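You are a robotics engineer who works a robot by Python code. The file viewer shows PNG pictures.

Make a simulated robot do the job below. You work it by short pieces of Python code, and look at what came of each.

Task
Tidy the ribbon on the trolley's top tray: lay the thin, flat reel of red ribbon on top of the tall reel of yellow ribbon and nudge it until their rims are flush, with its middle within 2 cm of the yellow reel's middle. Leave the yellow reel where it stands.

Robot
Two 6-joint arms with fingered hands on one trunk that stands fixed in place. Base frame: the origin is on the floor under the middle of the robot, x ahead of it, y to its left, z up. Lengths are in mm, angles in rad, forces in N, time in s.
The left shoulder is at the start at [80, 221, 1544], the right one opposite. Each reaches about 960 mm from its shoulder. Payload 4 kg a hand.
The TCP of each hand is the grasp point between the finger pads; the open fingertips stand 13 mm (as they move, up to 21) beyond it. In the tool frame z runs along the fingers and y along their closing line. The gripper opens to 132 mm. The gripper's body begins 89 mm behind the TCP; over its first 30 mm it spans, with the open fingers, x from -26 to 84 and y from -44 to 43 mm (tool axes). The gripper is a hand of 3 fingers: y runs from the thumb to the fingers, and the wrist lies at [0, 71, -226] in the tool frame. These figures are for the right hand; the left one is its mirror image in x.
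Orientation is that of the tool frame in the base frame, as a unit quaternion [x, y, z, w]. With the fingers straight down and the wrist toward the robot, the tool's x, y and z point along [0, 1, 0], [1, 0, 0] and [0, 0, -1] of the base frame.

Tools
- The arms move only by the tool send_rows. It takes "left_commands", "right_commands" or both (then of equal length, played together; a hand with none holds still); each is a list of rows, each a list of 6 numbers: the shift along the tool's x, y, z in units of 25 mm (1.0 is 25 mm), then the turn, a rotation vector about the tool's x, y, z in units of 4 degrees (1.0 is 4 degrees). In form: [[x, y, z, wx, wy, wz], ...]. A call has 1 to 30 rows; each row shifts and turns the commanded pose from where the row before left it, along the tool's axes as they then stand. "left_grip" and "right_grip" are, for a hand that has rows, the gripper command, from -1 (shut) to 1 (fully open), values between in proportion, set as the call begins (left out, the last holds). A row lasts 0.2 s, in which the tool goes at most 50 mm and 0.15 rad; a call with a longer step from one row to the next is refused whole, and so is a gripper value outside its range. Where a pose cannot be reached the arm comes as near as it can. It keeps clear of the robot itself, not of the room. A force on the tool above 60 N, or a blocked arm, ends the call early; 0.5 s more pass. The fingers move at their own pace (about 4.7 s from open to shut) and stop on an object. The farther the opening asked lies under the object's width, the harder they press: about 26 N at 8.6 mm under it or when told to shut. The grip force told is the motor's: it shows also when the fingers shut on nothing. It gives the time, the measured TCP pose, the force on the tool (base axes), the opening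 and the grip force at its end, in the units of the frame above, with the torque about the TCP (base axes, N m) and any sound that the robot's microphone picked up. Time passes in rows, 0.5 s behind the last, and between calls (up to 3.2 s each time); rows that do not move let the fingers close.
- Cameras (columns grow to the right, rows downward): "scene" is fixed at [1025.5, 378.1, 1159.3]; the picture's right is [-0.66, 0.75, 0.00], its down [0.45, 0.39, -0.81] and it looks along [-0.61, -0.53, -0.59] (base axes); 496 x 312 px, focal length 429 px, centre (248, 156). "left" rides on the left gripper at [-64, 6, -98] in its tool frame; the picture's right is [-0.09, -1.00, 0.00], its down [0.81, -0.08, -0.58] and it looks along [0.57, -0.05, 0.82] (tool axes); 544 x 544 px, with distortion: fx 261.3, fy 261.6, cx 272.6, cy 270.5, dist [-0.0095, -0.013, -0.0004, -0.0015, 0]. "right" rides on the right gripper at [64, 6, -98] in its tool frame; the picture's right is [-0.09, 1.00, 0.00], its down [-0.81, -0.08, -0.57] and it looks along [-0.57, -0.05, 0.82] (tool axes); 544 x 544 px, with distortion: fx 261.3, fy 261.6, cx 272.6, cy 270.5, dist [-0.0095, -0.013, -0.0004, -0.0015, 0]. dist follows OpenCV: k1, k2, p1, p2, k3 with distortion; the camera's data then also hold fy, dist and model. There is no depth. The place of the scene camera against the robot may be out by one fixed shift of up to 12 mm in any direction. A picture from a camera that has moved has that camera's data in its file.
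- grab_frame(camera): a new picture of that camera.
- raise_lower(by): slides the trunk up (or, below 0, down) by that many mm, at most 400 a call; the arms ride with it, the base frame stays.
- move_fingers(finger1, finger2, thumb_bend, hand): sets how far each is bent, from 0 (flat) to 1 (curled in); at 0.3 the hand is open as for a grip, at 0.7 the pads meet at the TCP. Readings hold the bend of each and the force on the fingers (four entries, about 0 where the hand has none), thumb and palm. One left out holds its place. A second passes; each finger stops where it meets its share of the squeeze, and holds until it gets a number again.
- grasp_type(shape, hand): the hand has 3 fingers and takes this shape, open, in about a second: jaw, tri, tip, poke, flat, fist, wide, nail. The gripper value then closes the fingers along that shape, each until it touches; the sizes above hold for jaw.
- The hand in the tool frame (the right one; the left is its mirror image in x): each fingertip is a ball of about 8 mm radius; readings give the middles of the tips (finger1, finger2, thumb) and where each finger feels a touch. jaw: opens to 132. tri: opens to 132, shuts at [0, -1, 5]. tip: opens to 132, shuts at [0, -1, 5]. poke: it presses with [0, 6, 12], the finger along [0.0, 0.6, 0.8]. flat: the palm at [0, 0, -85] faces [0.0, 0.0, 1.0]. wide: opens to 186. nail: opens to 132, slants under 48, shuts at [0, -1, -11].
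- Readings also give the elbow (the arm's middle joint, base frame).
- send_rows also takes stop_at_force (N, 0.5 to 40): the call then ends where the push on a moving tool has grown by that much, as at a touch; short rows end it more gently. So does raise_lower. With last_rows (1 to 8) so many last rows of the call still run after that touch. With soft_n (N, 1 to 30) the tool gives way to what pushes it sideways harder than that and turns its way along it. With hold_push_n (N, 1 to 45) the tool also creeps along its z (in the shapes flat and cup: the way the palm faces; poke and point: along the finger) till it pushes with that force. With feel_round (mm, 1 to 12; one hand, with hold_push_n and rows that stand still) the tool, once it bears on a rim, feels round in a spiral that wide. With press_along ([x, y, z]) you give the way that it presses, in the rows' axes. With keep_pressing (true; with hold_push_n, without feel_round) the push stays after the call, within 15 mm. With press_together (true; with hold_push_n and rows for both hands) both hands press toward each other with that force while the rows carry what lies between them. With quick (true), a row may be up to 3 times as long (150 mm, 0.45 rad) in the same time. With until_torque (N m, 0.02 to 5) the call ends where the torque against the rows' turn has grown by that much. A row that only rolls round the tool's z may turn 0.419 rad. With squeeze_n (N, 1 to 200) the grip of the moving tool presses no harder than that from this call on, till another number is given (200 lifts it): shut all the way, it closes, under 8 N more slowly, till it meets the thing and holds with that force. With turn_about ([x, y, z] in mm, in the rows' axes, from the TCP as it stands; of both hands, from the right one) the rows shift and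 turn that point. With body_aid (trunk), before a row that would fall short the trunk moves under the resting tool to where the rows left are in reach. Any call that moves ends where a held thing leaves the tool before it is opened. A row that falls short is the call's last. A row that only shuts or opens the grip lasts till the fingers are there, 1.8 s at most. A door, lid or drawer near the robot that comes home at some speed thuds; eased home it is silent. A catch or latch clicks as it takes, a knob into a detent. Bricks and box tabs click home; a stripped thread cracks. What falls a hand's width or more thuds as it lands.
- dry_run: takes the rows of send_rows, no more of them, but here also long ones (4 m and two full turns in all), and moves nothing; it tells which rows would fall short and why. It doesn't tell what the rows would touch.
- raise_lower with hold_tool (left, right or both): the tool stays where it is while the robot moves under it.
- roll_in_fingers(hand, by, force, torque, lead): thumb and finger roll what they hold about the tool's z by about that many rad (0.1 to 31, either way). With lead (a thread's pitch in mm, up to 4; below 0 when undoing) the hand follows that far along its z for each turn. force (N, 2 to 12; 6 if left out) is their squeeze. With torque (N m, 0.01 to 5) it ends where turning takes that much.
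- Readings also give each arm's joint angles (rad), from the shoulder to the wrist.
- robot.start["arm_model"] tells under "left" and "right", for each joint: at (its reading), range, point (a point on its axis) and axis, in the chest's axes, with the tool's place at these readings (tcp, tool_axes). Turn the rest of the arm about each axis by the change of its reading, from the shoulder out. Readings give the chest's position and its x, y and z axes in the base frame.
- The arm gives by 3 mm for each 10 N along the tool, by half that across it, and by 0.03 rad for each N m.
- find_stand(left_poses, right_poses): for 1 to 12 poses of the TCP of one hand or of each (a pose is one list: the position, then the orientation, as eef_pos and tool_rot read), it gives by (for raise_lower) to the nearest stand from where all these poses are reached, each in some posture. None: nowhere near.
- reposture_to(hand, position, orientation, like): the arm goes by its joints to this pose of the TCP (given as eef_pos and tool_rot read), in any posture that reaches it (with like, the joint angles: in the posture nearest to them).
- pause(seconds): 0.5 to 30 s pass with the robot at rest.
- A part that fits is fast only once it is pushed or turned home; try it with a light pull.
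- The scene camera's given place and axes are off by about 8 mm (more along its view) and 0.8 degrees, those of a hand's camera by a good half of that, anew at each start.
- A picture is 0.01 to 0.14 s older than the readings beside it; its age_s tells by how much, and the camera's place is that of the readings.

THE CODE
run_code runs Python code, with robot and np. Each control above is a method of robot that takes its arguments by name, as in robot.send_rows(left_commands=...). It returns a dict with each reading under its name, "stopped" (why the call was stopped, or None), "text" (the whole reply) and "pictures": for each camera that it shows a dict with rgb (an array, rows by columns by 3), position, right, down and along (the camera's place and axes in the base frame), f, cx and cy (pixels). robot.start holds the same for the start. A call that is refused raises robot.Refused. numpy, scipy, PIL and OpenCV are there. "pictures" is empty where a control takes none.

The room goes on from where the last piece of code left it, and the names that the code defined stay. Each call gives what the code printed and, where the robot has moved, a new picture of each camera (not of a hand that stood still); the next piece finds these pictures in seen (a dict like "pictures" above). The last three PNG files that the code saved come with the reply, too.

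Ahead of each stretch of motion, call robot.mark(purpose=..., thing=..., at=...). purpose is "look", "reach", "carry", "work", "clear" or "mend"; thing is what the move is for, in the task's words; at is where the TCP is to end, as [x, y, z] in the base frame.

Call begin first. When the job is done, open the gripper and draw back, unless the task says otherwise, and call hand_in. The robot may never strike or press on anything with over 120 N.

Request:
begin()

```text
The code runs in /workdir/runs/start0.
time_s: 0.0
left_eef_pos: [325.3, 98.8, 793.8]
left_tool_rot: [0.708, 0.707, -0.002, -0.001]
left_contact_force: [0.1, 0.2, 0.9]
left_torque: [-0.03, 0.05, -0.01]
left_gripper_width: 131.9
left_grasp_force: 0.1
left_shape: jaw
left_bend: [0.3, 0.3, 0.3]
left_finger forces: [0.0, 0.0, 0.0, 0.0, 0.0, 0.1]
left_fingertips: [[-12.9, 74.6, 4.7], [11.4, 74.2, 5.1], [-0.1, -74.9, 3.4]]
left_joint angles: [-0.368, -0.031, 0.0, 1.267, 0.246, -1.89, 0.367]
left_elbow: [105.1, 212.9, 1169.6]
right_eef_pos: [437.0, -224.8, 823.7]
right_tool_rot: [0.707, 0.707, -0.001, 0.0]
right_contact_force: [0.1, 0.2, 0.0]
right_torque: [0.02, 0.01, 0.04]
right_gripper_width: 132.0
right_grasp_force: 0.0
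right_shape: jaw
right_bend: [0.3, 0.3, 0.3]
right_finger forces: [0.0, 0.1, 0.0, 0.0, 0.0, 0.1]
right_fingertips: [[11.3, 74.0, 4.7], [-12.0, 74.7, 5.3], [-1.0, -75.4, 4.0]]
right_joint angles: [0.01, 0.188, 0.0, 1.096, -0.007, -1.983, -0.01]
right_elbow: [190.1, -221.2, 1181.7]
trunk travel left (down, up): [-797.0, 43.0]
chest position: [3.3, 0.1, 1544.8]
chest axes: [[1.0, 0.0, -0.0018], [0.0, 1.0, 0.0002], [0.0018, -0.0002, 1.0]]
at 0 s; pictures: scene, right, left
```

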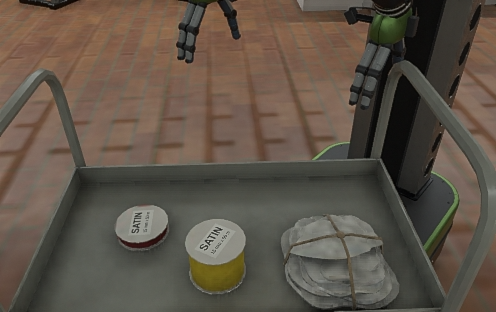

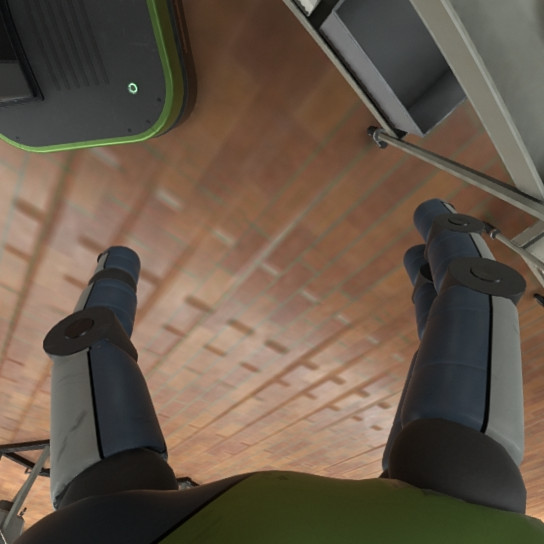

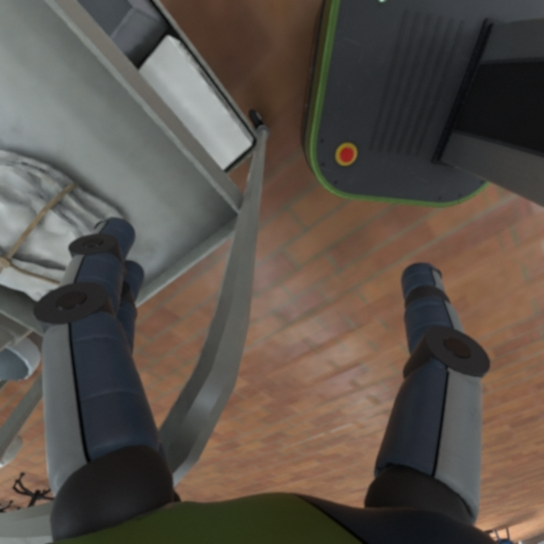

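```python
from PIL import Image
import cv2
S=robot.start
print(S.keys())
for k,p in S['pictures'].items():
    print(k,{a:b for a,b in p.items() if a!='rgb'})
print(S['arm_model'])
im=Image.fromarray(S['pictures']['scene']['rgb'])
im.resize((1488,936),Image.BICUBIC).save('s0.png')
im.crop((100,190,270,305)).resize((1360,920),Image.BICUBIC).save('s0c.png')
```

```text
dict_keys(['stopped', 'text', 'time_s', 'left_eef_pos', 'left_tool_rot', 'left_contact_force', 'left_torque', 'left_gripper_width', 'left_grasp_force', 'left_shape', 'left_bend', 'left_finger forces', 'left_fingertips', 'left_joint angles', 'left_elbow', 'right_eef_pos', 'right_tool_rot', 'right_contact_force', 'right_torque', 'right_gripper_width', 'right_grasp_force', 'right_shape', 'right_bend', 'right_finger forces', 'right_fingertips', 'right_joint angles', 'right_elbow', 'trunk travel left (down, up)', 'chest position', 'chest axes', 'pictures', 'arm_model'])
scene {'position': array([1025.5,  378.1, 1159.3]), 'right': array([-0.6573,  0.7536,  0.    ]), 'down': array([ 0.4462,  0.3892, -0.8059]), 'along': array([-0.6073, -0.5298, -0.592 ]), 'f': 428.6, 'cx': 248.0, 'cy': 156.0, 'age_s': 0.039}
right {'position': array([ 442.3, -160.3,  921.5]), 'right': array([ 0.9956, -0.0931, -0.001 ]), 'down': array([-0.0755, -0.8138,  0.5762]), 'along': array([-0.0546, -0.5735, -0.8174]), 'f': 261.3, 'cx': 272.6, 'cy': 270.5, 'fy': 261.6, 'dist': array([-0.0095, -0.013 , -0.0004, -0.0015,  0.    ]), 'model': 'radial', 'age_s': 0.032}
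left {'position': array([331.7,  34.9, 892.9]), 'right': array([-0.9958, -0.0916,  0.0012]), 'down': array([-0.0742,  0.8141,  0.576 ]), 'along': array([-0.0537,  0.5735, -0.8175]), 'f': 261.3, 'cx': 272.6, 'cy': 270.5, 'fy': 261.6, 'dist': array([-0.0095, -0.013 , -0.0004, -0.0015,  0.    ]), 'model': 'radial', 'age_s': 0.051}
{'left': {'at': [-0.36792, -0.03072, 0.0, 1.26641, 0.24574, -1.89019, 0.36582], 'range': [[-1.8675, 1.8675], [-1.15192, 2.16421], [0.0, 0.0], [0.03491, 2.56563], [-2.86234, 2.86234], [-2.00713, 2.00713], [-3.00197, 3.00197]], 'point': [[77.0, 221.2, 103.8], [77.1, 221.2, 0.2], [74.1, 222.4, -112.2], [102.5, 211.6, -375.7], [187.4, 178.9, -447.4], [392.5, 99.9, -523.4], [347.7, 99.9, -577.2]], 'axis': [[-0.0018, 0.0002, 1.0], [-0.3596, -0.9331, -0.0004], [0.0, 0.0, 0.0], [-0.3596, -0.9331, -0.0004], [-0.8818, 0.3397, 0.3271], [-0.2746, -0.9338, 0.2294], [0.6408, 0.0002, 0.7677]], 'slides': [False, False, False, False, False, False, False], 'tcp': [322.4, 99.9, -749.2], 'tool_axes': [[0.0, 1.0, -0.0002], [1.0, 0.0, 0.0026], [0.0026, -0.0002, -1.0]]}, 'right': {'at': [0.01012, 0.18884, 0.0, 1.09659, -0.00733, -1.98252, -0.011], 'range': [[-1.8675, 1.8675], [-1.15192, 2.16421], [0.0, 0.0], [0.03491, 2.56563], [-2.86234, 2.86234], [-2.00713, 2.00713], [-3.00197, 3.00197]], 'point': [[77.0, -220.4, 103.9], [77.1, -220.5, 0.3], [98.5, -220.7, -110.1], [185.5, -221.6, -360.7], [280.0, -222.6, -427.7], [503.2, -224.9, -492.8], [458.4, -224.9, -546.5]], 'axis': [[0.0018, -0.0002, -1.0], [-0.0101, -0.9999, 0.0002], [0.0, 0.0, 0.0], [-0.0101, -0.9999, 0.0002], [0.96, -0.0098, -0.2797], [-0.0081, -0.9999, 0.0073], [-0.6407, -0.0004, -0.7678]], 'slides': [False, False, False, False, False, False, False], 'tcp': [433.2, -224.9, -718.6], 'tool_axes': [[-0.0004, 1.0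, -0.0002], [1.0, 0.0004, 0.0028], [0.0028, -0.0002, -1.0]]}}
at 0 s; pictures: s0.png, s0c.png
```

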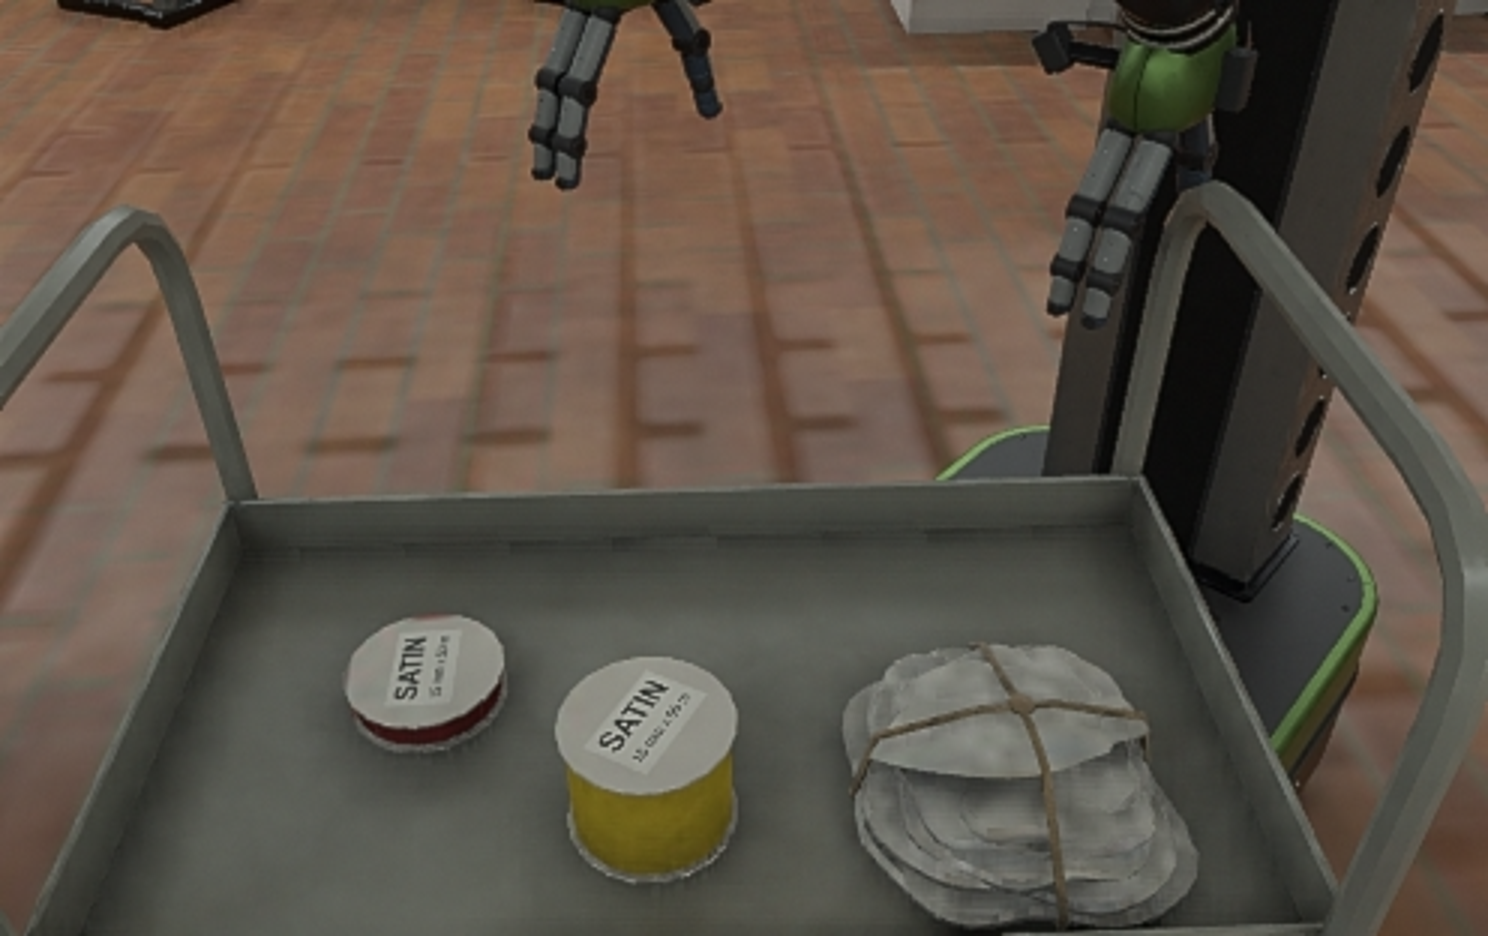

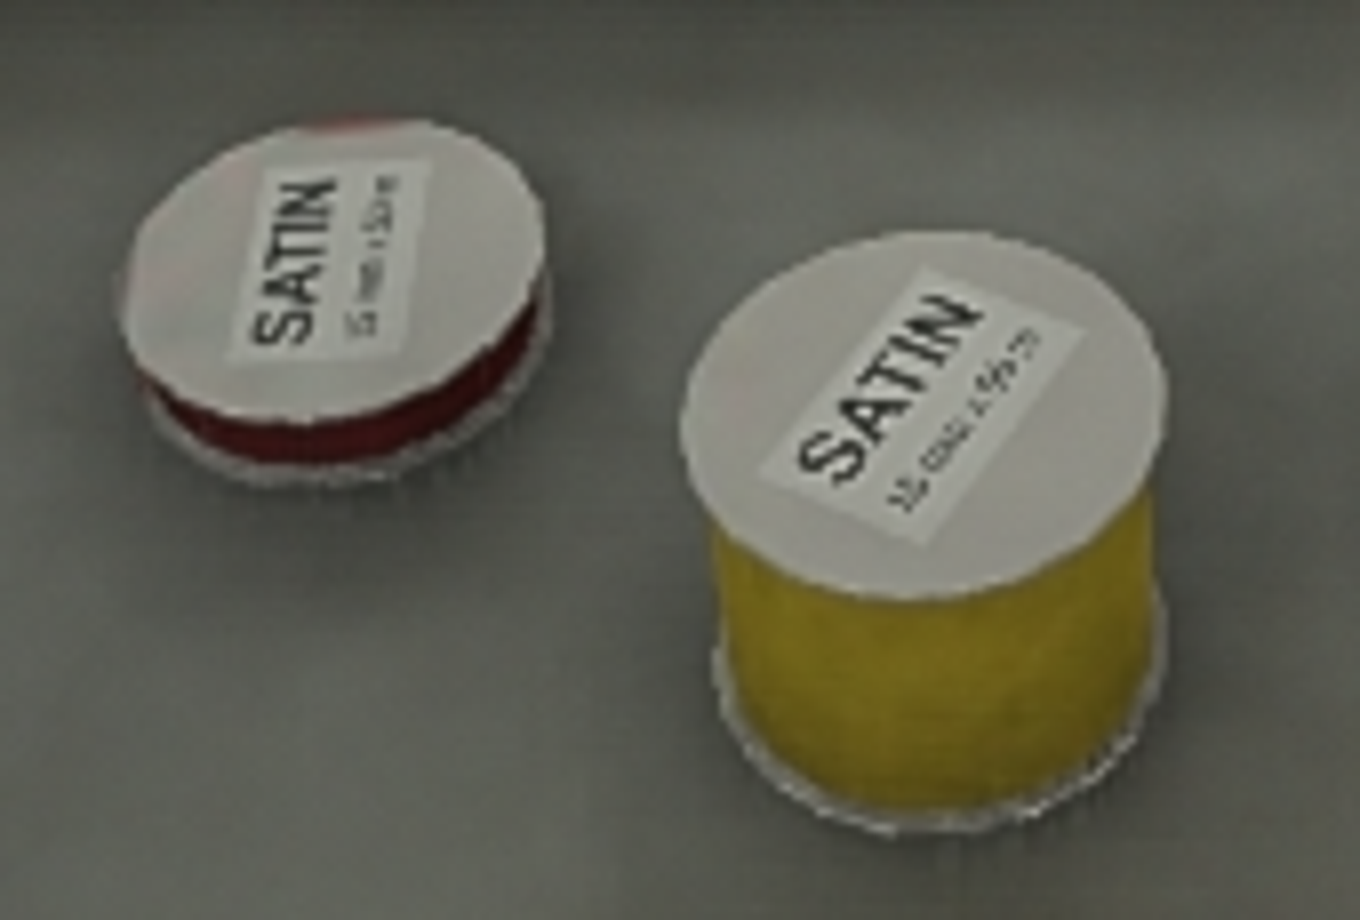

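```python
def ray(p,u,v):
    if 'dist' in p:
        K=np.array([[p['f'],0,p['cx']],[0,p['fy'],p['cy']],[0,0,1]])
        x,y=cv2.undistortPoints(np.array([[[u,v]]],float),K,np.array(p['dist']))[0,0]
    else:
        x=(u-p['cx'])/p['f'];y=(v-p['cy'])/p['f']
    d=p['right']*x+p['down']*y+p['along']
    return np.array(p['position'],float),d/np.linalg.norm(d)
def proj(p,X):
    X=np.atleast_2d(X)-p['position']
    c=np.stack([X@p['right'],X@p['down'],X@p['along']],1)
    if 'dist' in p:
        K=np.array([[p['f'],0,p['cx']],[0,p['fy'],p['cy']],[0,0,1]])
        return cv2.projectPoints(c,np.zeros(3),np.zeros(3),K,np.array(p['dist']))[0][:,0]
    return np.stack([c[:,0]/c[:,2]*p['f']+p['cx'],c[:,1]/c[:,2]*p['f']+p['cy']],1)
def atz(p,u,v,z):
    o,d=ray(p,u,v);return o+d*(z-o[2])/d[2]
def tri(*rs):
    A=np.zeros((3,3));b=np.zeros(3)
    for o,d in rs:
        M=np.eye(3)-np.outer(d,d);A+=M;b+=M@o
    X=np.linalg.solve(A,b)
    return X,[np.linalg.norm(np.cross(X-o,d)) for o,d in rs]
P0=S['pictures']
Image.fromarray(P0['left']['rgb']).crop((0,60,340,400)).resize((1360,1360),Image.BICUBIC).save('l0.png')
Image.fromarray(P0['right']['rgb']).crop((272,0,544,340)).resize((1088,1360),Image.BICUBIC).save('r0.png')
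```

```text
at 0 s; pictures: l0.png, r0.png
```

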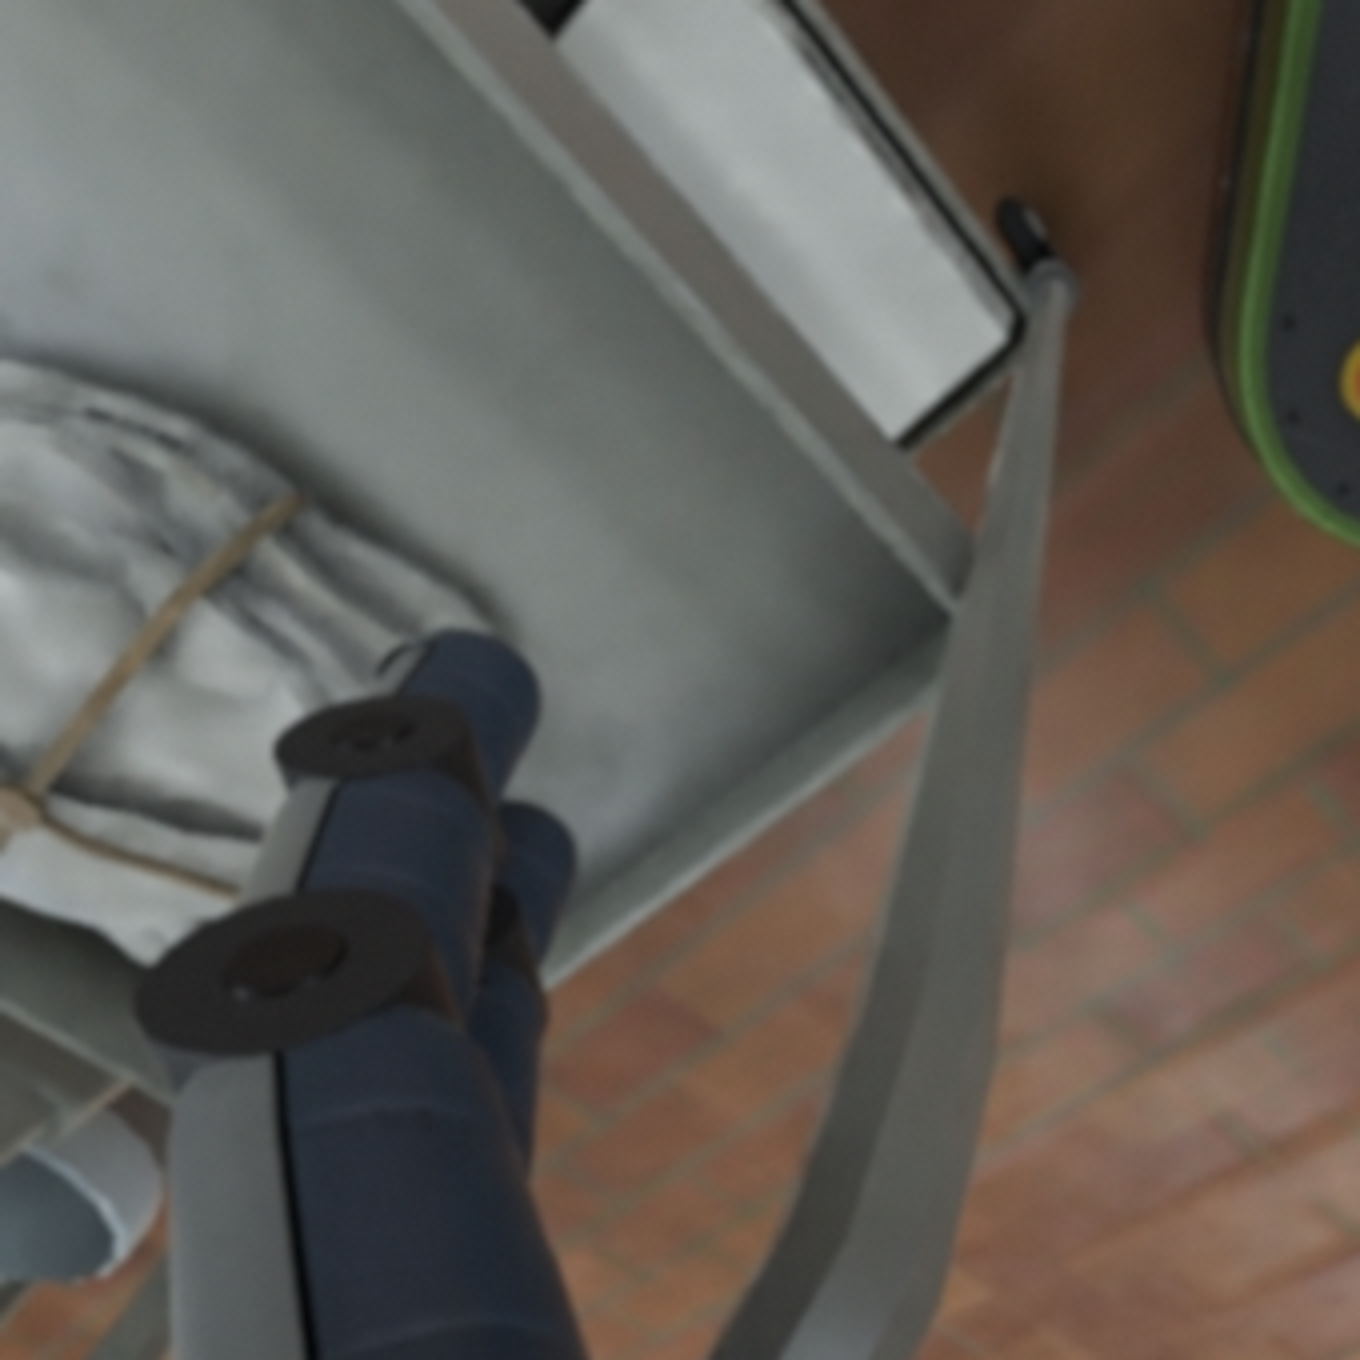

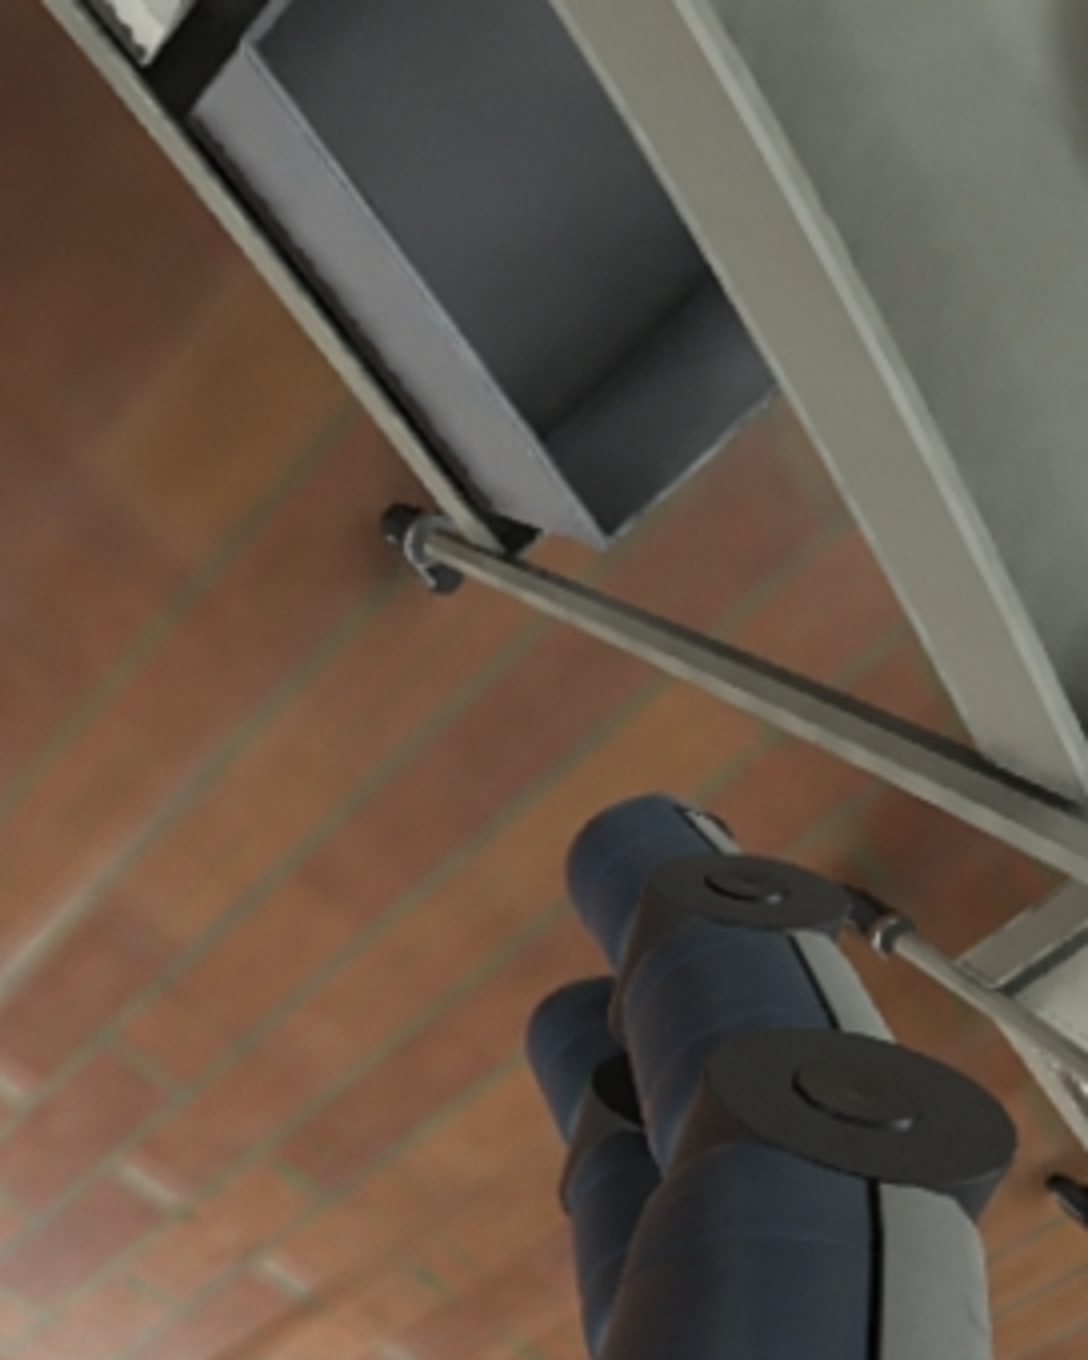

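```python
sc=P0['scene'];lc=P0['left'];rc=P0['right']
print('knot',tri(ray(sc,1020/3-.5,706/3-.5),ray(lc,12/4,60+812/4)))
print('corner top',tri(ray(sc,1141/3-.5,478/3-.5),ray(lc,992/4,60+652/4)))
print('corner top far',tri(ray(sc,232/3-.5,503/3-.5),ray(rc,272+1100/4,800/4)))
# finger tips in scene
from scipy.spatial.transform import Rotation as R
for h in ['left','right']:
    Rm=R.from_quat(S[h+'_tool_rot']).as_matrix()
    T=np.array(S[h+'_fingertips'])@Rm.T+S[h+'_eef_pos']
    print(h,T,(proj(sc,T)+.5)*3)
for z in [600,620,640,660,680]:
    print(z,'corner',atz(sc,380,159,z).round(),atz(sc,77,167,z).round(),atz(sc,445,305,z).round(),atz(sc,10,310,z).round())
    print('  red',atz(sc,100+335/8,190+270/8,z).round(),np.linalg.norm(atz(sc,100+122/8,190+300/8,z)-atz(sc,100+545/8,190+240/8,z)))
    print('  yel',atz(sc,100+925/8,190+413/8,z).round(),np.linalg.norm(atz(sc,100+680/8,190+425/8,z)-atz(sc,100+1168/8,190+400/8,z)))
```

```text
knot (array([589.68730707, 192.2517664 , 679.73132635]), [np.float64(8.144485409253218), np.float64(8.144485409253106)])
corner top (array([348.54763054, 136.79732444, 662.93835374]), [np.float64(6.8510435611542855), np.float64(6.85104356115441)])
corner top far (array([ 747.09690306, -294.33718808,  646.84007003]), [np.float64(8.759239905467552), np.float64(8.759239905467465)])
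left [[399.86112646  85.78773212 788.80206989]
 [399.49370724 110.08768597 788.36935067]
 [250.38618684  98.80129435 790.71769622]] [[1071.05525709  308.64767286]
 [1108.65766133  322.67432054]
 [1204.88331911  227.49120826]]
right [[ 510.99326687 -213.50673313  818.87935889]
 [ 511.69244082 -236.80755918  818.31132611]
 [ 361.59441872 -225.80558128  819.80807013]] [[578.2144217  181.26529973]
 [553.06361767 172.76438727]
 [719.4559928  110.97164511]]
600 corner [271. 102. 600.] [ 721. -371.  600.] [542. 347. 600.] [ 973. -135.  600.]
  red [ 735. -131.  600.] 94.05937641103188
  yel [678.   0. 600.] 105.53374756750256
620 corner [298. 112. 620.] [ 732. -344.  620.] [559. 348. 620.] [ 975. -116.  620.]
  red [ 745. -113.  620.] 90.6959086330583
  yel [690.  14. 620.] 101.75996792983027
640 corner [325. 122. 640.] [ 743. -317.  640.] [576. 349. 640.] [977. -98. 640.]
  red [756. -95. 640.] 87.33244085508466
  yel [702.  27. 640.] 97.98618829215813
660 corner [352. 132. 660.] [ 754. -291.  660.] [594. 351. 660.] [979. -80. 660.]
  red [766. -76. 660.] 83.96897307711109
  yel [715.  41. 660.] 94.21240865448601
680 corner [379. 142. 680.] [ 765. -264.  680.] [611. 352. 680.] [981. -61. 680.]
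  red [776. -58. 680.] 80.60550529913742
  yel [727.  54. 680.] 90.4386290168137
at 0 s; pictures: none, as the robot has not moved
```

```python
# correct scene camera by fingertips (rotation only)
from scipy.optimize import least_squares
tips=[];
for h in ['left','right']:
    Rm=R.from_quat(S[h+'_tool_rot']).as_matrix()
    tips.append(np.array(S[h+'_fingertips'])@Rm.T+S[h+'_eef_pos'])
Tp=np.array([tips[0][0],tips[0][1],tips[1][0],tips[1][1],tips[1][2]])
obs=np.array([[1059,303],[1095,315],[568,177],[543,169],[709,105]])/3-.5
def rotcam(p,w,t=np.zeros(3)):
    q=dict(p);M=R.from_rotvec(w).as_matrix()
    for k in ['right','down','along']: q[k]=M@p[k]
    q['position']=p['position']+t
    return q
r=least_squares(lambda x:np.r_[(proj(rotcam(sc,x[:3],x[3:]),Tp)-obs).ravel()/.6,x[:3]/.008,x[3:]/7],np.zeros(6),x_scale=[.01]*3+[5]*3)
print(r.x,r.fun.round(1))
scx=r.x
sc2=rotcam(sc,scx[:3],scx[3:])
print('knot',tri(ray(sc2,1020/3-.5,706/3-.5),ray(lc,12/4,60+812/4)))
print('corner top',tri(ray(sc2,1141/3-.5,478/3-.5),ray(lc,992/4,60+652/4)))
print('corner top far',tri(ray(sc2,232/3-.5,503/3-.5),ray(rc,272+1100/4,800/4)))
for z in [780,800,820,840,860,880]:
    print(z,atz(sc2,1210/3,185/3,z).round(),atz(sc2,1465/3,500/3,z).round(),atz(sc2,130/3,208/3,z).round())
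for z in [600,610,620,630]:
    print(z,atz(sc2,243/3,552/3,z).round(),atz(sc2,1133/3,525/3,z).round())
def Rt(yaw,tilt=0,tdir=0):
    # yaw: heading of the tool's y axis in the base
    y=np.array([np.cos(yaw),np.sin(yaw),0]);z=np.array([0,0,-1.]);x=np.cross(y,z)
    M=np.stack([x,y,z],1)
    return R.from_rotvec(tilt*np.array([np.sin(tdir),-np.cos(tdir),0])).as_matrix()@M
for h in ['right','left']:
  for yaw in range(-180,180,30):
    q=list(R.from_matrix(Rt(np.radians(yaw))).as_quat())
    ps=[[752,-90,635]+q,[752,-90,760]+q,[725,60,700]+q]
    try:
        o=robot.find_stand(**{h+'_poses':ps});print(h,yaw,o['text'][:200])
    except Exception as e: print(h,yaw,e)
```

```text
[ 1.44713248e-03 -3.39583193e-03 -4.48198804e-03 -6.86241498e-02
  5.10104587e+00  1.20728338e+00] [-0.2 -0.5  0.5  0.5 -0.1 -0.2 -0.1 -0.4  0.   0.6  0.2 -0.4 -0.6 -0.
  0.7  0.2]
knot (array([590.86727724, 196.76317796, 677.72108344]), [np.float64(4.980965176695985), np.float64(4.980965176696081)])
corner top (array([347.26255048, 142.01917686, 657.91032819]), [np.float64(3.793405990157009), np.float64(3.7934059901570856)])
corner top far (array([ 745.40050077, -292.2529214 ,  645.60757414]), [np.float64(5.978784672317785), np.float64(5.978784672317778)])
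780 [167.  76. 780.] [430. 326. 780.] [ 685. -468.  780.]
800 [212.  92. 800.] [461. 329. 800.] [ 703. -423.  800.]
820 [257. 108. 820.] [493. 332. 820.] [ 721. -379.  820.]
840 [302. 125. 840.] [524. 335. 840.] [ 738. -334.  840.]
860 [347. 141. 860.] [555. 338. 860.] [ 756. -289.  860.]
880 [393. 157. 880.] [586. 341. 880.] [ 774. -244.  880.]
600 [ 745. -306.  600.] [327. 134. 600.]
610 [ 750. -294.  610.] [340. 139. 610.]
620 [ 755. -282.  620.] [352. 143. 620.]
630 [ 760. -269.  630.] [365. 148. 630.]
right -180 by: -600.0
right -150 by: -500.0
right -120 by: -600.0
right -90 by: -600.0
right -60 by: None
right -30 by: None
right 0 by: None
right 30 by: None
right 60 by: None
right 90 by: None
right 120 by: None
right 150 by: -600.0
left -180 by: -600.0
left -150 by: None
left -120 by: None
left -90 by: None
left -60 by: None
left -30 by: None
left 0 by: None
left 30 by: None
left 60 by: None
left 90 by: None
left 120 by: None
left 150 by: None
at 0 s; pictures: scene
```

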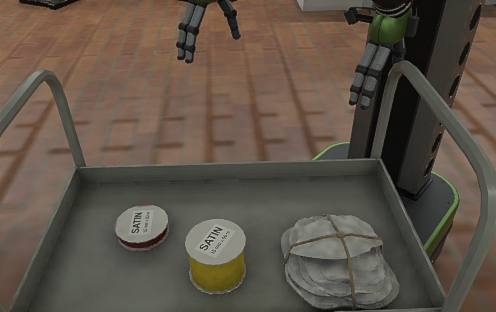

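```python
AM=S['arm_model']
chest0=np.array(S['chest position'])
IDX=[0,1,3,4,5,6]
def fk(h,q,dz=0):
    m=AM[h];pts=np.array(m['point'],float);ax=np.array(m['axis'],float)
    Rm=np.eye(3);t=np.zeros(3);J=[]
    for i in range(7):
        J.append(Rm@pts[i]+t)
        if i==2: continue
        Ri=R.from_rotvec(ax[i]/np.linalg.norm(ax[i])*(q[i]-m['at'][i])).as_matrix()
        ti=pts[i]-Ri@pts[i]
        t=Rm@ti+t;Rm=Rm@Ri
    off=chest0+[0,0,dz]
    return Rm@np.array(m['tcp'])+t+off,Rm@np.array(m['tool_axes']).T,np.array(J)+off
def ik(h,p,M,dz,q0):
    m=AM[h];lo=np.array(m['range'])[IDX,0];hi=np.array(m['range'])[IDX,1]
    def full(x):
        q=np.zeros(7);q[IDX]=x;return q
    def f(x):
        a,b,_=fk(h,full(x),dz)
        return np.r_[a-p,200*R.from_matrix(b@M.T).as_rotvec()]
    r=least_squares(f,np.clip(np.array(q0)[IDX],lo+1e-4,hi-1e-4),bounds=(lo,hi),max_nfev=60)
    return full(r.x),np.linalg.norm(r.fun)
print(fk('right',S['right_joint angles']))
np.set_printoptions(suppress=True,precision=2,linewidth=160)
for dz in [-350,-400,-450,-500,-550,-600]:
  for yaw in [-90,-120,-150,-170,]:
   for tilt in [0,15]:
    out=[]
    for p in ([752,-90,632],[752,-90,730],[725,60,700],[725,60,760]):
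        M=Rt(np.radians(yaw),np.radians(tilt),np.radians(15))
        q,e=ik('right',np.array(p),M,dz,[-.2,.8,0,.8,0,-.8,np.radians(-yaw)*(-1)])
        q2,e2=ik('right',np.array(p),M,dz,[-.2,.8,0,.8,0,-.8,np.radians(-yaw)])
        if e2<e-1e-3:q,e=q2,e2
        out.append(round(e))
        if len(out)==1:qa=q
    print(dz,yaw,tilt,out,qa)
```

```text
(array([ 435.57766601, -224.76117191,  825.78873132]), array([[ 3.42755240e-04,  1.00000354e+00,  8.93302703e-04],
       [ 9.99999913e-01, -3.42863802e-04, -5.08034376e-04],
       [-5.06606419e-04,  8.93557005e-04, -1.00000341e+00]]), array([[  80.3       , -220.3       , 1648.7       ],
       [  80.40000951, -220.40001038, 1545.10000002],
       [ 101.70729176, -220.59654419, 1434.68206172],
       [ 188.49686879, -221.4840717 , 1184.00906435],
       [ 282.9010844 , -222.47181604, 1116.8739883 ],
       [ 506.00803826, -224.74415653, 1051.45485037],
       [ 461.10572926, -224.72725932,  997.84037134]]))
-350 -90 0 [23, 0, 6, 0] [-0.09  0.99  0.    0.21  0.76 -1.16  1.36]
-350 -90 15 [0, 0, 0, 0] [-0.07  0.78  0.    0.57 -2.32  1.18 -1.85]
-350 -120 0 [2, 0, 0, 0] [-0.11  0.98  0.    0.21  0.74 -0.88  1.81]
-350 -120 15 [0, 0, 0, 0] [-0.09  0.62  0.    0.85 -2.36  0.91 -1.34]
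-350 -150 0 [0, 0, 0, 0] [-0.15  0.76  0.    0.65  0.34 -0.77  2.61]
-350 -150 15 [0, 0, 0, 0] [-0.14  0.53  0.    0.98  0.45 -0.63  2.49]
-350 -170 0 [12, 18, 0, 0] [-0.21  0.74  0.    0.68 -0.11 -0.73 -3.  ]
-350 -170 15 [10, 14, 0, 0] [-0.21  0.51  0.    1.   -0.11 -0.56 -3.  ]
-400 -90 0 [8, 0, 0, 0] [-0.09  1.06  0.    0.21  0.73 -1.26  1.43]
-400 -90 15 [0, 0, 0, 0] [-0.07  0.72  0.    0.83 -2.37  1.32 -1.7 ]
-400 -120 0 [0, 0, 0, 0] [-0.11  0.82  0.    0.68  0.61 -1.13  2.04]
-400 -120 15 [0, 0, 0, 0] [-0.09  0.59  0.    1.04  0.7  -1.03  1.93]
-400 -150 0 [0, 0, 0, 2] [-0.15  0.71  0.    0.88  0.29 -0.95  2.68]
-400 -150 15 [0, 0, 0, 0] [-0.14  0.51  0.    1.15  0.38 -0.77  2.59]
-400 -170 0 [15, 20, 0, 0] [-0.22  0.7   0.    0.9  -0.11 -0.91 -3.  ]
-400 -170 15 [12, 16, 0, 0] [-0.21  0.5   0.    1.17 -0.1  -0.71 -3.  ]
-450 -90 0 [0, 0, 0, 0] [-0.09  1.    0.    0.47 -2.44  1.44 -1.56]
-450 -90 15 [0, 0, 0, 0] [-0.07  0.71  0.    1.   -2.39  1.43 -1.59]
-450 -120 0 [0, 0, 0, 0] [-0.11  0.8   0.    0.87  0.58 -1.26  2.14]
-450 -120 15 [0, 0, 0, 0] [-0.09  0.59  0.    1.18  0.66 -1.14  2.04]
-450 -150 0 [0, 0, 2, 4] [-0.15  0.71  0.    1.03  0.26 -1.09  2.73]
-450 -150 15 [0, 0, 0, 1] [-0.14  0.52  0.    1.28  0.34 -0.91  2.66]
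-450 -170 0 [18, 22, 0, 0] [-0.22  0.7   0.    1.05 -0.1  -1.05 -3.  ]
-450 -170 15 [14, 18, 0, 0] [-0.21  0.51  0.    1.3  -0.1  -0.85 -3.  ]
-500 -90 0 [0, 0, 0, 0] [-0.09  0.96  0.    0.7  -2.45  1.59 -1.44]
-500 -90 15 [0, 0, 0, 0] [-0.07  0.73  0.    1.11 -2.4   1.53 -1.5 ]
-500 -120 0 [0, 0, 0, 0] [-0.11  0.81  0.    0.99  0.56 -1.38  2.22]
-500 -120 15 [0, 0, 0, 0] [-0.09  0.62  0.    1.28  0.63 -1.25  2.12]
-500 -150 0 [0, 0, 4, 6] [-0.15  0.73  0.    1.14  0.25 -1.22  2.77]
-500 -150 15 [0, 0, 0, 2] [-0.14  0.55  0.    1.38  0.31 -1.03  2.71]
-500 -170 0 [20, 24, 0, 0] [-0.22  0.72  0.    1.16 -0.1  -1.18 -3.  ]
-500 -170 15 [17, 20, 0, 0] [-0.21  0.53  0.    1.4  -0.1  -0.98 -3.  ]
-550 -90 0 [0, 0, 0, 0] [-0.09  0.98  0.    0.82  0.7  -1.69  1.78]
-550 -90 15 [0, 0, 0, 0] [-0.07  0.76  0.    1.2  -2.4   1.62 -1.42]
-550 -120 0 [0, 0, 0, 0] [-0.11  0.84  0.    1.08  0.55 -1.48  2.28]
-550 -120 15 [0, 0, 0, 0] [-0.09  0.66  0.    1.36  0.61 -1.34  2.19]
-550 -150 0 [0, 0, 6, 8] [-0.15  0.77  0.    1.21  0.24 -1.33  2.8 ]
-550 -150 15 [0, 0, 2, 3] [-0.14  0.59  0.    1.46  0.29 -1.14  2.75]
-550 -170 0 [22, 25, 0, 0] [-0.21  0.76  0.    1.23 -0.09 -1.3  -3.  ]
-550 -170 15 [18, 22, 0, 0] [-0.21  0.58  0.    1.48 -0.09 -1.1  -3.  ]
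-600 -90 0 [0, 0, 0, 0] [-0.09  1.02  0.    0.89  0.71 -1.77  1.86]
-600 -90 15 [0, 0, 0, 0] [-0.07  0.81  0.    1.25 -2.39  1.7  -1.35]
-600 -120 0 [0, 0, 0, 0] [-0.11  0.89  0.    1.13  0.55 -1.57  2.33]
-600 -120 15 [0, 0, 0, 0] [-0.09  0.71  0.    1.42  0.59 -1.43  2.26]
-600 -150 0 [0, 0, 7, 9] [-0.15  0.83  0.    1.26  0.24 -1.43  2.82]
-600 -150 15 [0, 0, 3, 4] [-0.14  0.65  0.    1.52  0.28 -1.25  2.78]
-600 -170 0 [24, 26, 0, 0] [-0.21  0.82  0.    1.28 -0.08 -1.4  -3.  ]
-600 -170 15 [20, 23, 0, 0] [-0.21  0.64  0.    1.54 -0.08 -1.21 -3.  ]
at 0 s; pictures: none, as the robot has not moved
```

```python
from scipy.spatial.transform import Slerp
from scipy.interpolate import CubicSpline
# post edges in left picture
for (u,v) in [(1020,370),(1058,370),(950,630),(1035,650),(860,1010),(998,1050),(790,1220),(965,1220)]:
    o,d=ray(lc,u/4,60+v/4); t=(142-o[1])/d[1]; print((u,v),(o+t*d).round())
print('post foot',[atz(lc,1050/4,60+285/4,z).round() for z in (70,90,110)])
print('post foot R',[atz(rc,272+425/4,540/4,z).round() for z in (70,90,110)])
print('column foot',tri(ray(lc,435,160),ray(sc2,1250/3,598/3)))
print('base front',[atz(lc,310,150,z).round() for z in (200,250,300)])
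def pose(r,h): return np.array(r[h+'_eef_pos'],float),R.from_quat(r[h+'_tool_rot']).as_matrix()
def rows_from(p0,M0,ps,Ms):
    out=[];p,M=p0,M0
    for pn,Mn in zip(ps,Ms):
        out.append([float(a) for a in np.r_[M.T@(pn-p)/25,R.from_matrix(M.T@Mn).as_rotvec()/np.radians(4)]])
        p,M=pn,Mn
    return out
def ease(n,a=.25):
    t=(np.arange(n)+.5)/n
    v=np.minimum(1,np.minimum(t,1-t)/a);v=np.sin(v*np.pi/2)
    return np.cumsum(v)/v.sum()
def bez(P,s):
    P=[np.array(a,float) for a in P]
    while len(P)>1:P=[a*(1-s)+b*s for a,b in zip(P[:-1],P[1:])]
    return P[0]
def path(p0,M0,ctrl,M1,n):
    s=ease(n);sl=Slerp([0,1],R.from_matrix([M0,M1]))
    return [bez([p0]+list(ctrl),a) for a in s],[sl(min(1,a)).as_matrix() for a in s]
pr,Mr=pose(S,'right');pl,Ml=pose(S,'left')
MG=Rt(np.radians(-125))
n=20
PR=path(pr,Mr,[[610,-150,860]],MG,n)
PL=path(pl,Ml,[[250,50,810],[170,70,830],[170,220,840]],Ml,n)
rr=rows_from(pr,Mr,*PR);rl=rows_from(pl,Ml,*PL)
print(np.abs(rr).max(0),np.abs(rl).max(0))
print(np.array(PL[0]).round())
print(robot.dry_run(left_commands=rl,right_commands=rr)['text'])
q=S['right_joint angles']
for p,M in zip(*PR):
    q,e=ik('right',p,M,0,q)
print(q,e)
for dz in [-100,-200,-300,-400]:
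    q,e=ik('right',p,M,dz,q);print(q,e)
q=S['left_joint angles']
for p,M in zip(*PL):
    q,e=ik('left',p,M,0,q);print(q,round(e,1),fk('left',q)[2][[3,5]].round().tolist())
```

```text
(1020, 370) [355. 142. 348.]
(1058, 370) [337. 142. 339.]
(950, 630) [356. 142. 655.]
(1035, 650) [335. 142. 662.]
(860, 1010) [354. 142. 786.]
(998, 1050) [335. 142. 792.]
(790, 1220) [356. 142. 820.]
(965, 1220) [336. 142. 819.]
post foot [array([349., 139.,  70.]), array([349., 136.,  90.]), array([348., 134., 110.])]
post foot R [array([ 740., -303.,   70.]), array([ 733., -299.,   90.]), array([ 726., -296.,  110.])]
column foot (array([-47.91, 134.12, 273.07]), [np.float64(1.4199864917707736), np.float64(1.419986491770653)])
base front [array([228., 153., 200.]), array([235., 144., 250.]), array([243., 136., 300.])]
[0.46 0.35 0.09 0.   0.   1.91] [0.8  0.54 0.12 0.   0.   0.  ]
[[323.  97. 794.]
 [317.  94. 796.]
 [307.  88. 798.]
 [295.  83. 801.]
 [281.  79. 804.]
 [268.  76. 807.]
 [255.  75. 810.]
 [242.  76. 813.]
 [231.  79. 816.]
 [219.  85. 819.]
 [209.  92. 822.]
 [200. 102. 825.]
 [191. 115. 828.]
 [184. 129. 831.]
 [178. 147. 833.]
 [174. 166. 835.]
 [172. 186. 837.]
 [170. 204. 839.]
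 [170. 216. 840.]
 [170. 220. 840.]]
every row is in reach
left fingertips at the last pose, as now bent (base frame): [[243.0, 209.0, 835.0], [243.0, 233.0, 835.0], [94.0, 221.0, 836.0]]
right fingertips at the last pose, as now bent (base frame): [[576.0, -218.0, 856.0], [556.0, -204.0, 856.0], [651.0, -89.0, 857.0]]
[-0.03  0.36  0.    0.96  0.67 -0.98  1.92] 6.58943716525099e-13
[-0.03  0.29  0.    1.35  0.58 -1.24  2.13] 8.701307423272707e-14
[-0.03  0.32  0.    1.6   0.55 -1.48  2.28] 2.6738612806189196e-12
[-0.03  0.42  0.    1.77  0.55 -1.7   2.42] 2.360503332117994e-13
[-0.03  0.58  0.    1.85  0.58 -1.91  2.55] 2.3239216269583165e-13
[-0.38 -0.03  0.    1.26  0.25 -1.89  0.37] 0.0 [[106.0, 211.0, 1169.0], [395.0, 98.0, 1020.0]]
[-0.39 -0.04  0.    1.28  0.26 -1.89  0.39] 0.0 [[101.0, 213.0, 1169.0], [389.0, 94.0, 1021.0]]
[-0.42 -0.06  0.    1.31  0.28 -1.89  0.42] 0.0 [[94.0, 216.0, 1168.0], [379.0, 89.0, 1023.0]]
[-0.45 -0.09  0.    1.34  0.3  -1.89  0.45] 0.0 [[84.0, 220.0, 1168.0], [366.0, 83.0, 1026.0]]
[-0.48 -0.12  0.    1.38  0.32 -1.89  0.48] 0.0 [[74.0, 225.0, 1168.0], [353.0, 79.0, 1029.0]]
[-0.51 -0.15  0.    1.42  0.34 -1.89  0.51] 0.0 [[64.0, 231.0, 1169.0], [340.0, 76.0, 1032.0]]
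[-0.54 -0.18  0.    1.46  0.36 -1.89  0.54] 0.0 [[54.0, 237.0, 1169.0], [327.0, 75.0, 1035.0]]
[-0.56 -0.22  0.    1.5   0.37 -1.89  0.56] 0.0 [[44.0, 244.0, 1171.0], [314.0, 76.0, 1038.0]]
[-0.57 -0.25  0.    1.54  0.38 -1.89  0.58] 0.0 [[34.0, 251.0, 1172.0], [302.0, 80.0, 1041.0]]
[-0.58 -0.28  0.    1.58  0.38 -1.89  0.58] 0.0 [[24.0, 258.0, 1174.0], [291.0, 85.0, 1045.0]]
[-0.57 -0.32  0.    1.61  0.38 -1.89  0.58] 0.0 [[13.0, 265.0, 1177.0], [281.0, 93.0, 1048.0]]
[-0.56 -0.35  0.    1.65  0.37 -1.9   0.57] 0.0 [[1.0, 271.0, 1180.0], [271.0, 103.0, 1050.0]]
[-0.53 -0.39  0.    1.68  0.35 -1.9   0.54] 0.0 [[-12.0, 276.0, 1184.0], [263.0, 115.0, 1053.0]]
[-0.48 -0.43  0.    1.71  0.33 -1.91  0.49] 0.0 [[-26.0, 277.0, 1188.0], [256.0, 130.0, 1056.0]]
[-0.42 -0.46  0.    1.74  0.28 -1.93  0.42] 0.0 [[-40.0, 275.0, 1192.0], [250.0, 147.0, 1058.0]]
[-0.32 -0.49  0.    1.77  0.22 -1.95  0.33] 0.0 [[-54.0, 266.0, 1196.0], [246.0, 166.0, 1061.0]]
[-0.21 -0.51  0.    1.78  0.15 -1.96  0.22] 0.0 [[-66.0, 253.0, 1199.0], [243.0, 186.0, 1063.0]]
[-0.11 -0.52  0.    1.79  0.08 -1.97  0.11] 0.0 [[-72.0, 238.0, 1201.0], [242.0, 204.0, 1064.0]]
[-0.03 -0.53  0.    1.8   0.02 -1.98  0.03] 0.0 [[-74.0, 226.0, 1201.0], [242.0, 216.0, 1065.0]]
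[-0.01 -0.53  0.    1.8   0.   -1.98  0.  ] 0.0 [[-74.0, 222.0, 1201.0], [242.0, 220.0, 1065.0]]
at 0 s; pictures: scene
```

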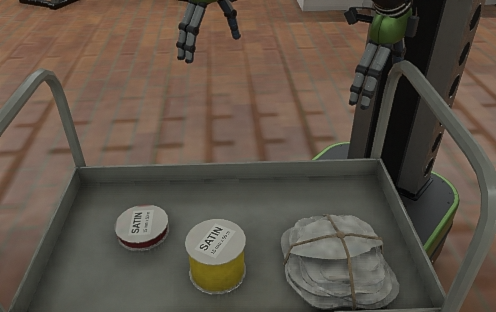

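```python
n=18
PR=path(pr,Mr,[[650,-135,860]],MG,n)
PL=path(pl,Ml,[[250,55,810],[175,80,830],[175,215,840]],Ml,n)
rr=rows_from(pr,Mr,*PR);rl=rows_from(pl,Ml,*PL)
print(np.abs(rr).max(0))
d=robot.dry_run(left_commands=rl,right_commands=rr)['text'];print(d)
if d.startswith('every row'):
    robot.mark(purpose='reach',thing='reel of red ribbon',at=[650,-135,860])
    r1=robot.send_rows(left_commands=rl,right_commands=rr);print(r1['text'])
```

```text
[0.62 0.48 0.1  0.   0.   2.12]
every row is in reach
left fingertips at the last pose, as now bent (base frame): [[248.0, 203.0, 835.0], [248.0, 227.0, 835.0], [99.0, 215.0, 836.0]]
right fingertips at the last pose, as now bent (base frame): [[616.0, -203.0, 856.0], [596.0, -189.0, 856.0], [691.0, -74.0, 858.0]]
time_s: 5.0
left_eef_pos: [175.6, 214.2, 839.7]
left_tool_rot: [0.708, 0.707, -0.002, -0.001]
left_contact_force: [-0.8, 0.2, 0.2]
left_torque: [-0.02, 0.0, -0.01]
left_gripper_width: 131.9
left_grasp_force: 0.0
left_shape: jaw
left_bend: [0.3, 0.3, 0.3]
left_finger forces: [0.1, 0.0, 0.0, 0.0, 0.1, 0.0]
left_fingertips: [[-12.9, 74.6, 4.7], [11.4, 74.2, 5.1], [-0.1, -74.9, 3.4]]
left_joint angles: [-0.033, -0.518, 0.0, 1.801, 0.023, -1.981, 0.035]
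left_elbow: [-73.9, 226.8, 1199.9]
right_eef_pos: [647.4, -135.5, 862.5]
right_tool_rot: [0.953, -0.302, 0.0, -0.002]
right_contact_force: [0.7, -0.3, -0.1]
right_torque: [0.0, -0.02, 0.03]
right_gripper_width: 132.0
right_grasp_force: 0.1
right_shape: jaw
right_bend: [0.3, 0.3, 0.3]
right_finger forces: [0.0, 0.1, 0.1, 0.1, 0.1, 0.0]
right_fingertips: [[11.3, 74.0, 4.7], [-12.0, 74.7, 5.3], [-1.0, -75.4, 4.0]]
right_joint angles: [-0.052, 0.506, 0.0, 0.737, 0.705, -0.897, 1.881]
right_elbow: [296.6, -208.2, 1234.6]
left joints allow a turn about the tool's z of: [2.967, -0.524]
right joints allow a turn about the tool's z of: [0.698, -0.349]
trunk travel left (down, up): [-797.0, 43.0]
chest position: [2.9, 0.6, 1544.8]
chest axes: [[1.0, 0.0, -0.0016], [0.0, 1.0, -0.0001], [0.0016, 0.0001, 1.0]]
at 5 s; pictures: scene, right, left
```

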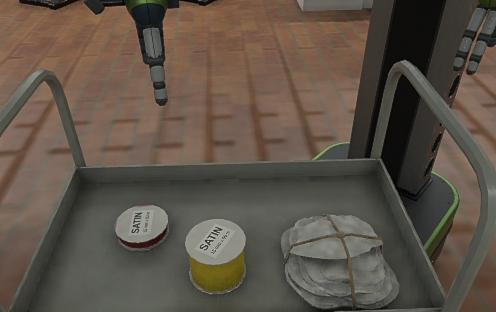

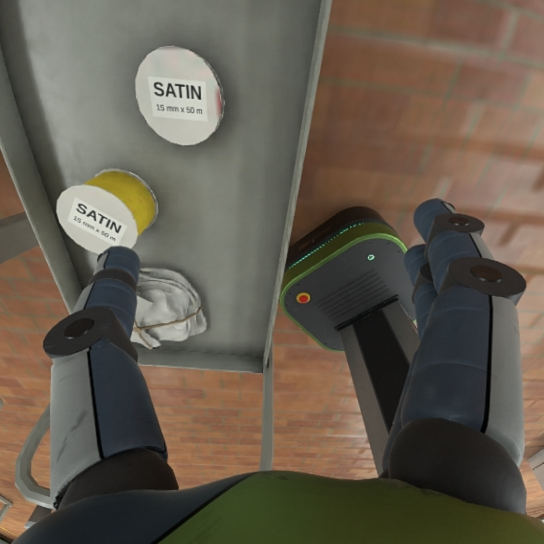

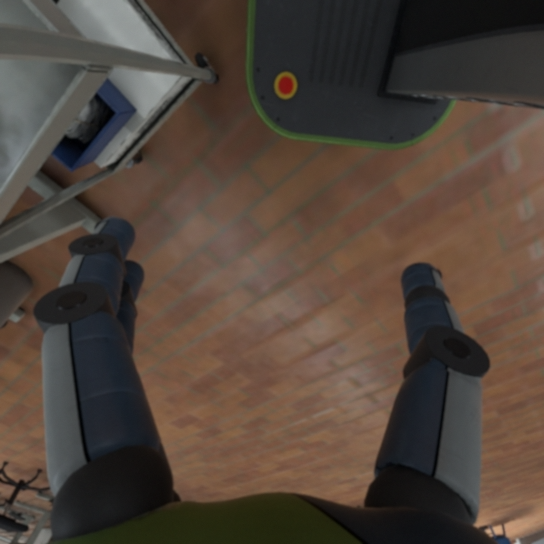

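```python
P1=dict(seen)
rc1=P1['right'];print({a:b for a,b in rc1.items() if a!='rgb'})
Image.fromarray(rc1['rgb']).crop((40,30,260,270)).resize((1320,1440),Image.BICUBIC).save('r1.png')
# averaged scene image
ims=[robot.grab_frame(camera='scene')['pictures']['scene']['rgb'].astype(float) for _ in range(3)]
scimg=np.mean(ims,0)
```

```text
{'position': array([ 698.3, -175.4,  958.8]), 'right': array([-0.65, -0.76, -0.  ]), 'down': array([-0.62,  0.53,  0.58]), 'along': array([-0.44,  0.37, -0.82]), 'f': 261.3, 'cx': 272.6, 'cy': 270.5, 'fy': 261.6, 'dist': array([-0.01, -0.01, -0.  , -0.  ,  0.  ]), 'model': 'radial', 'age_s': 0.038}
at 5 s; pictures: r1.png
```

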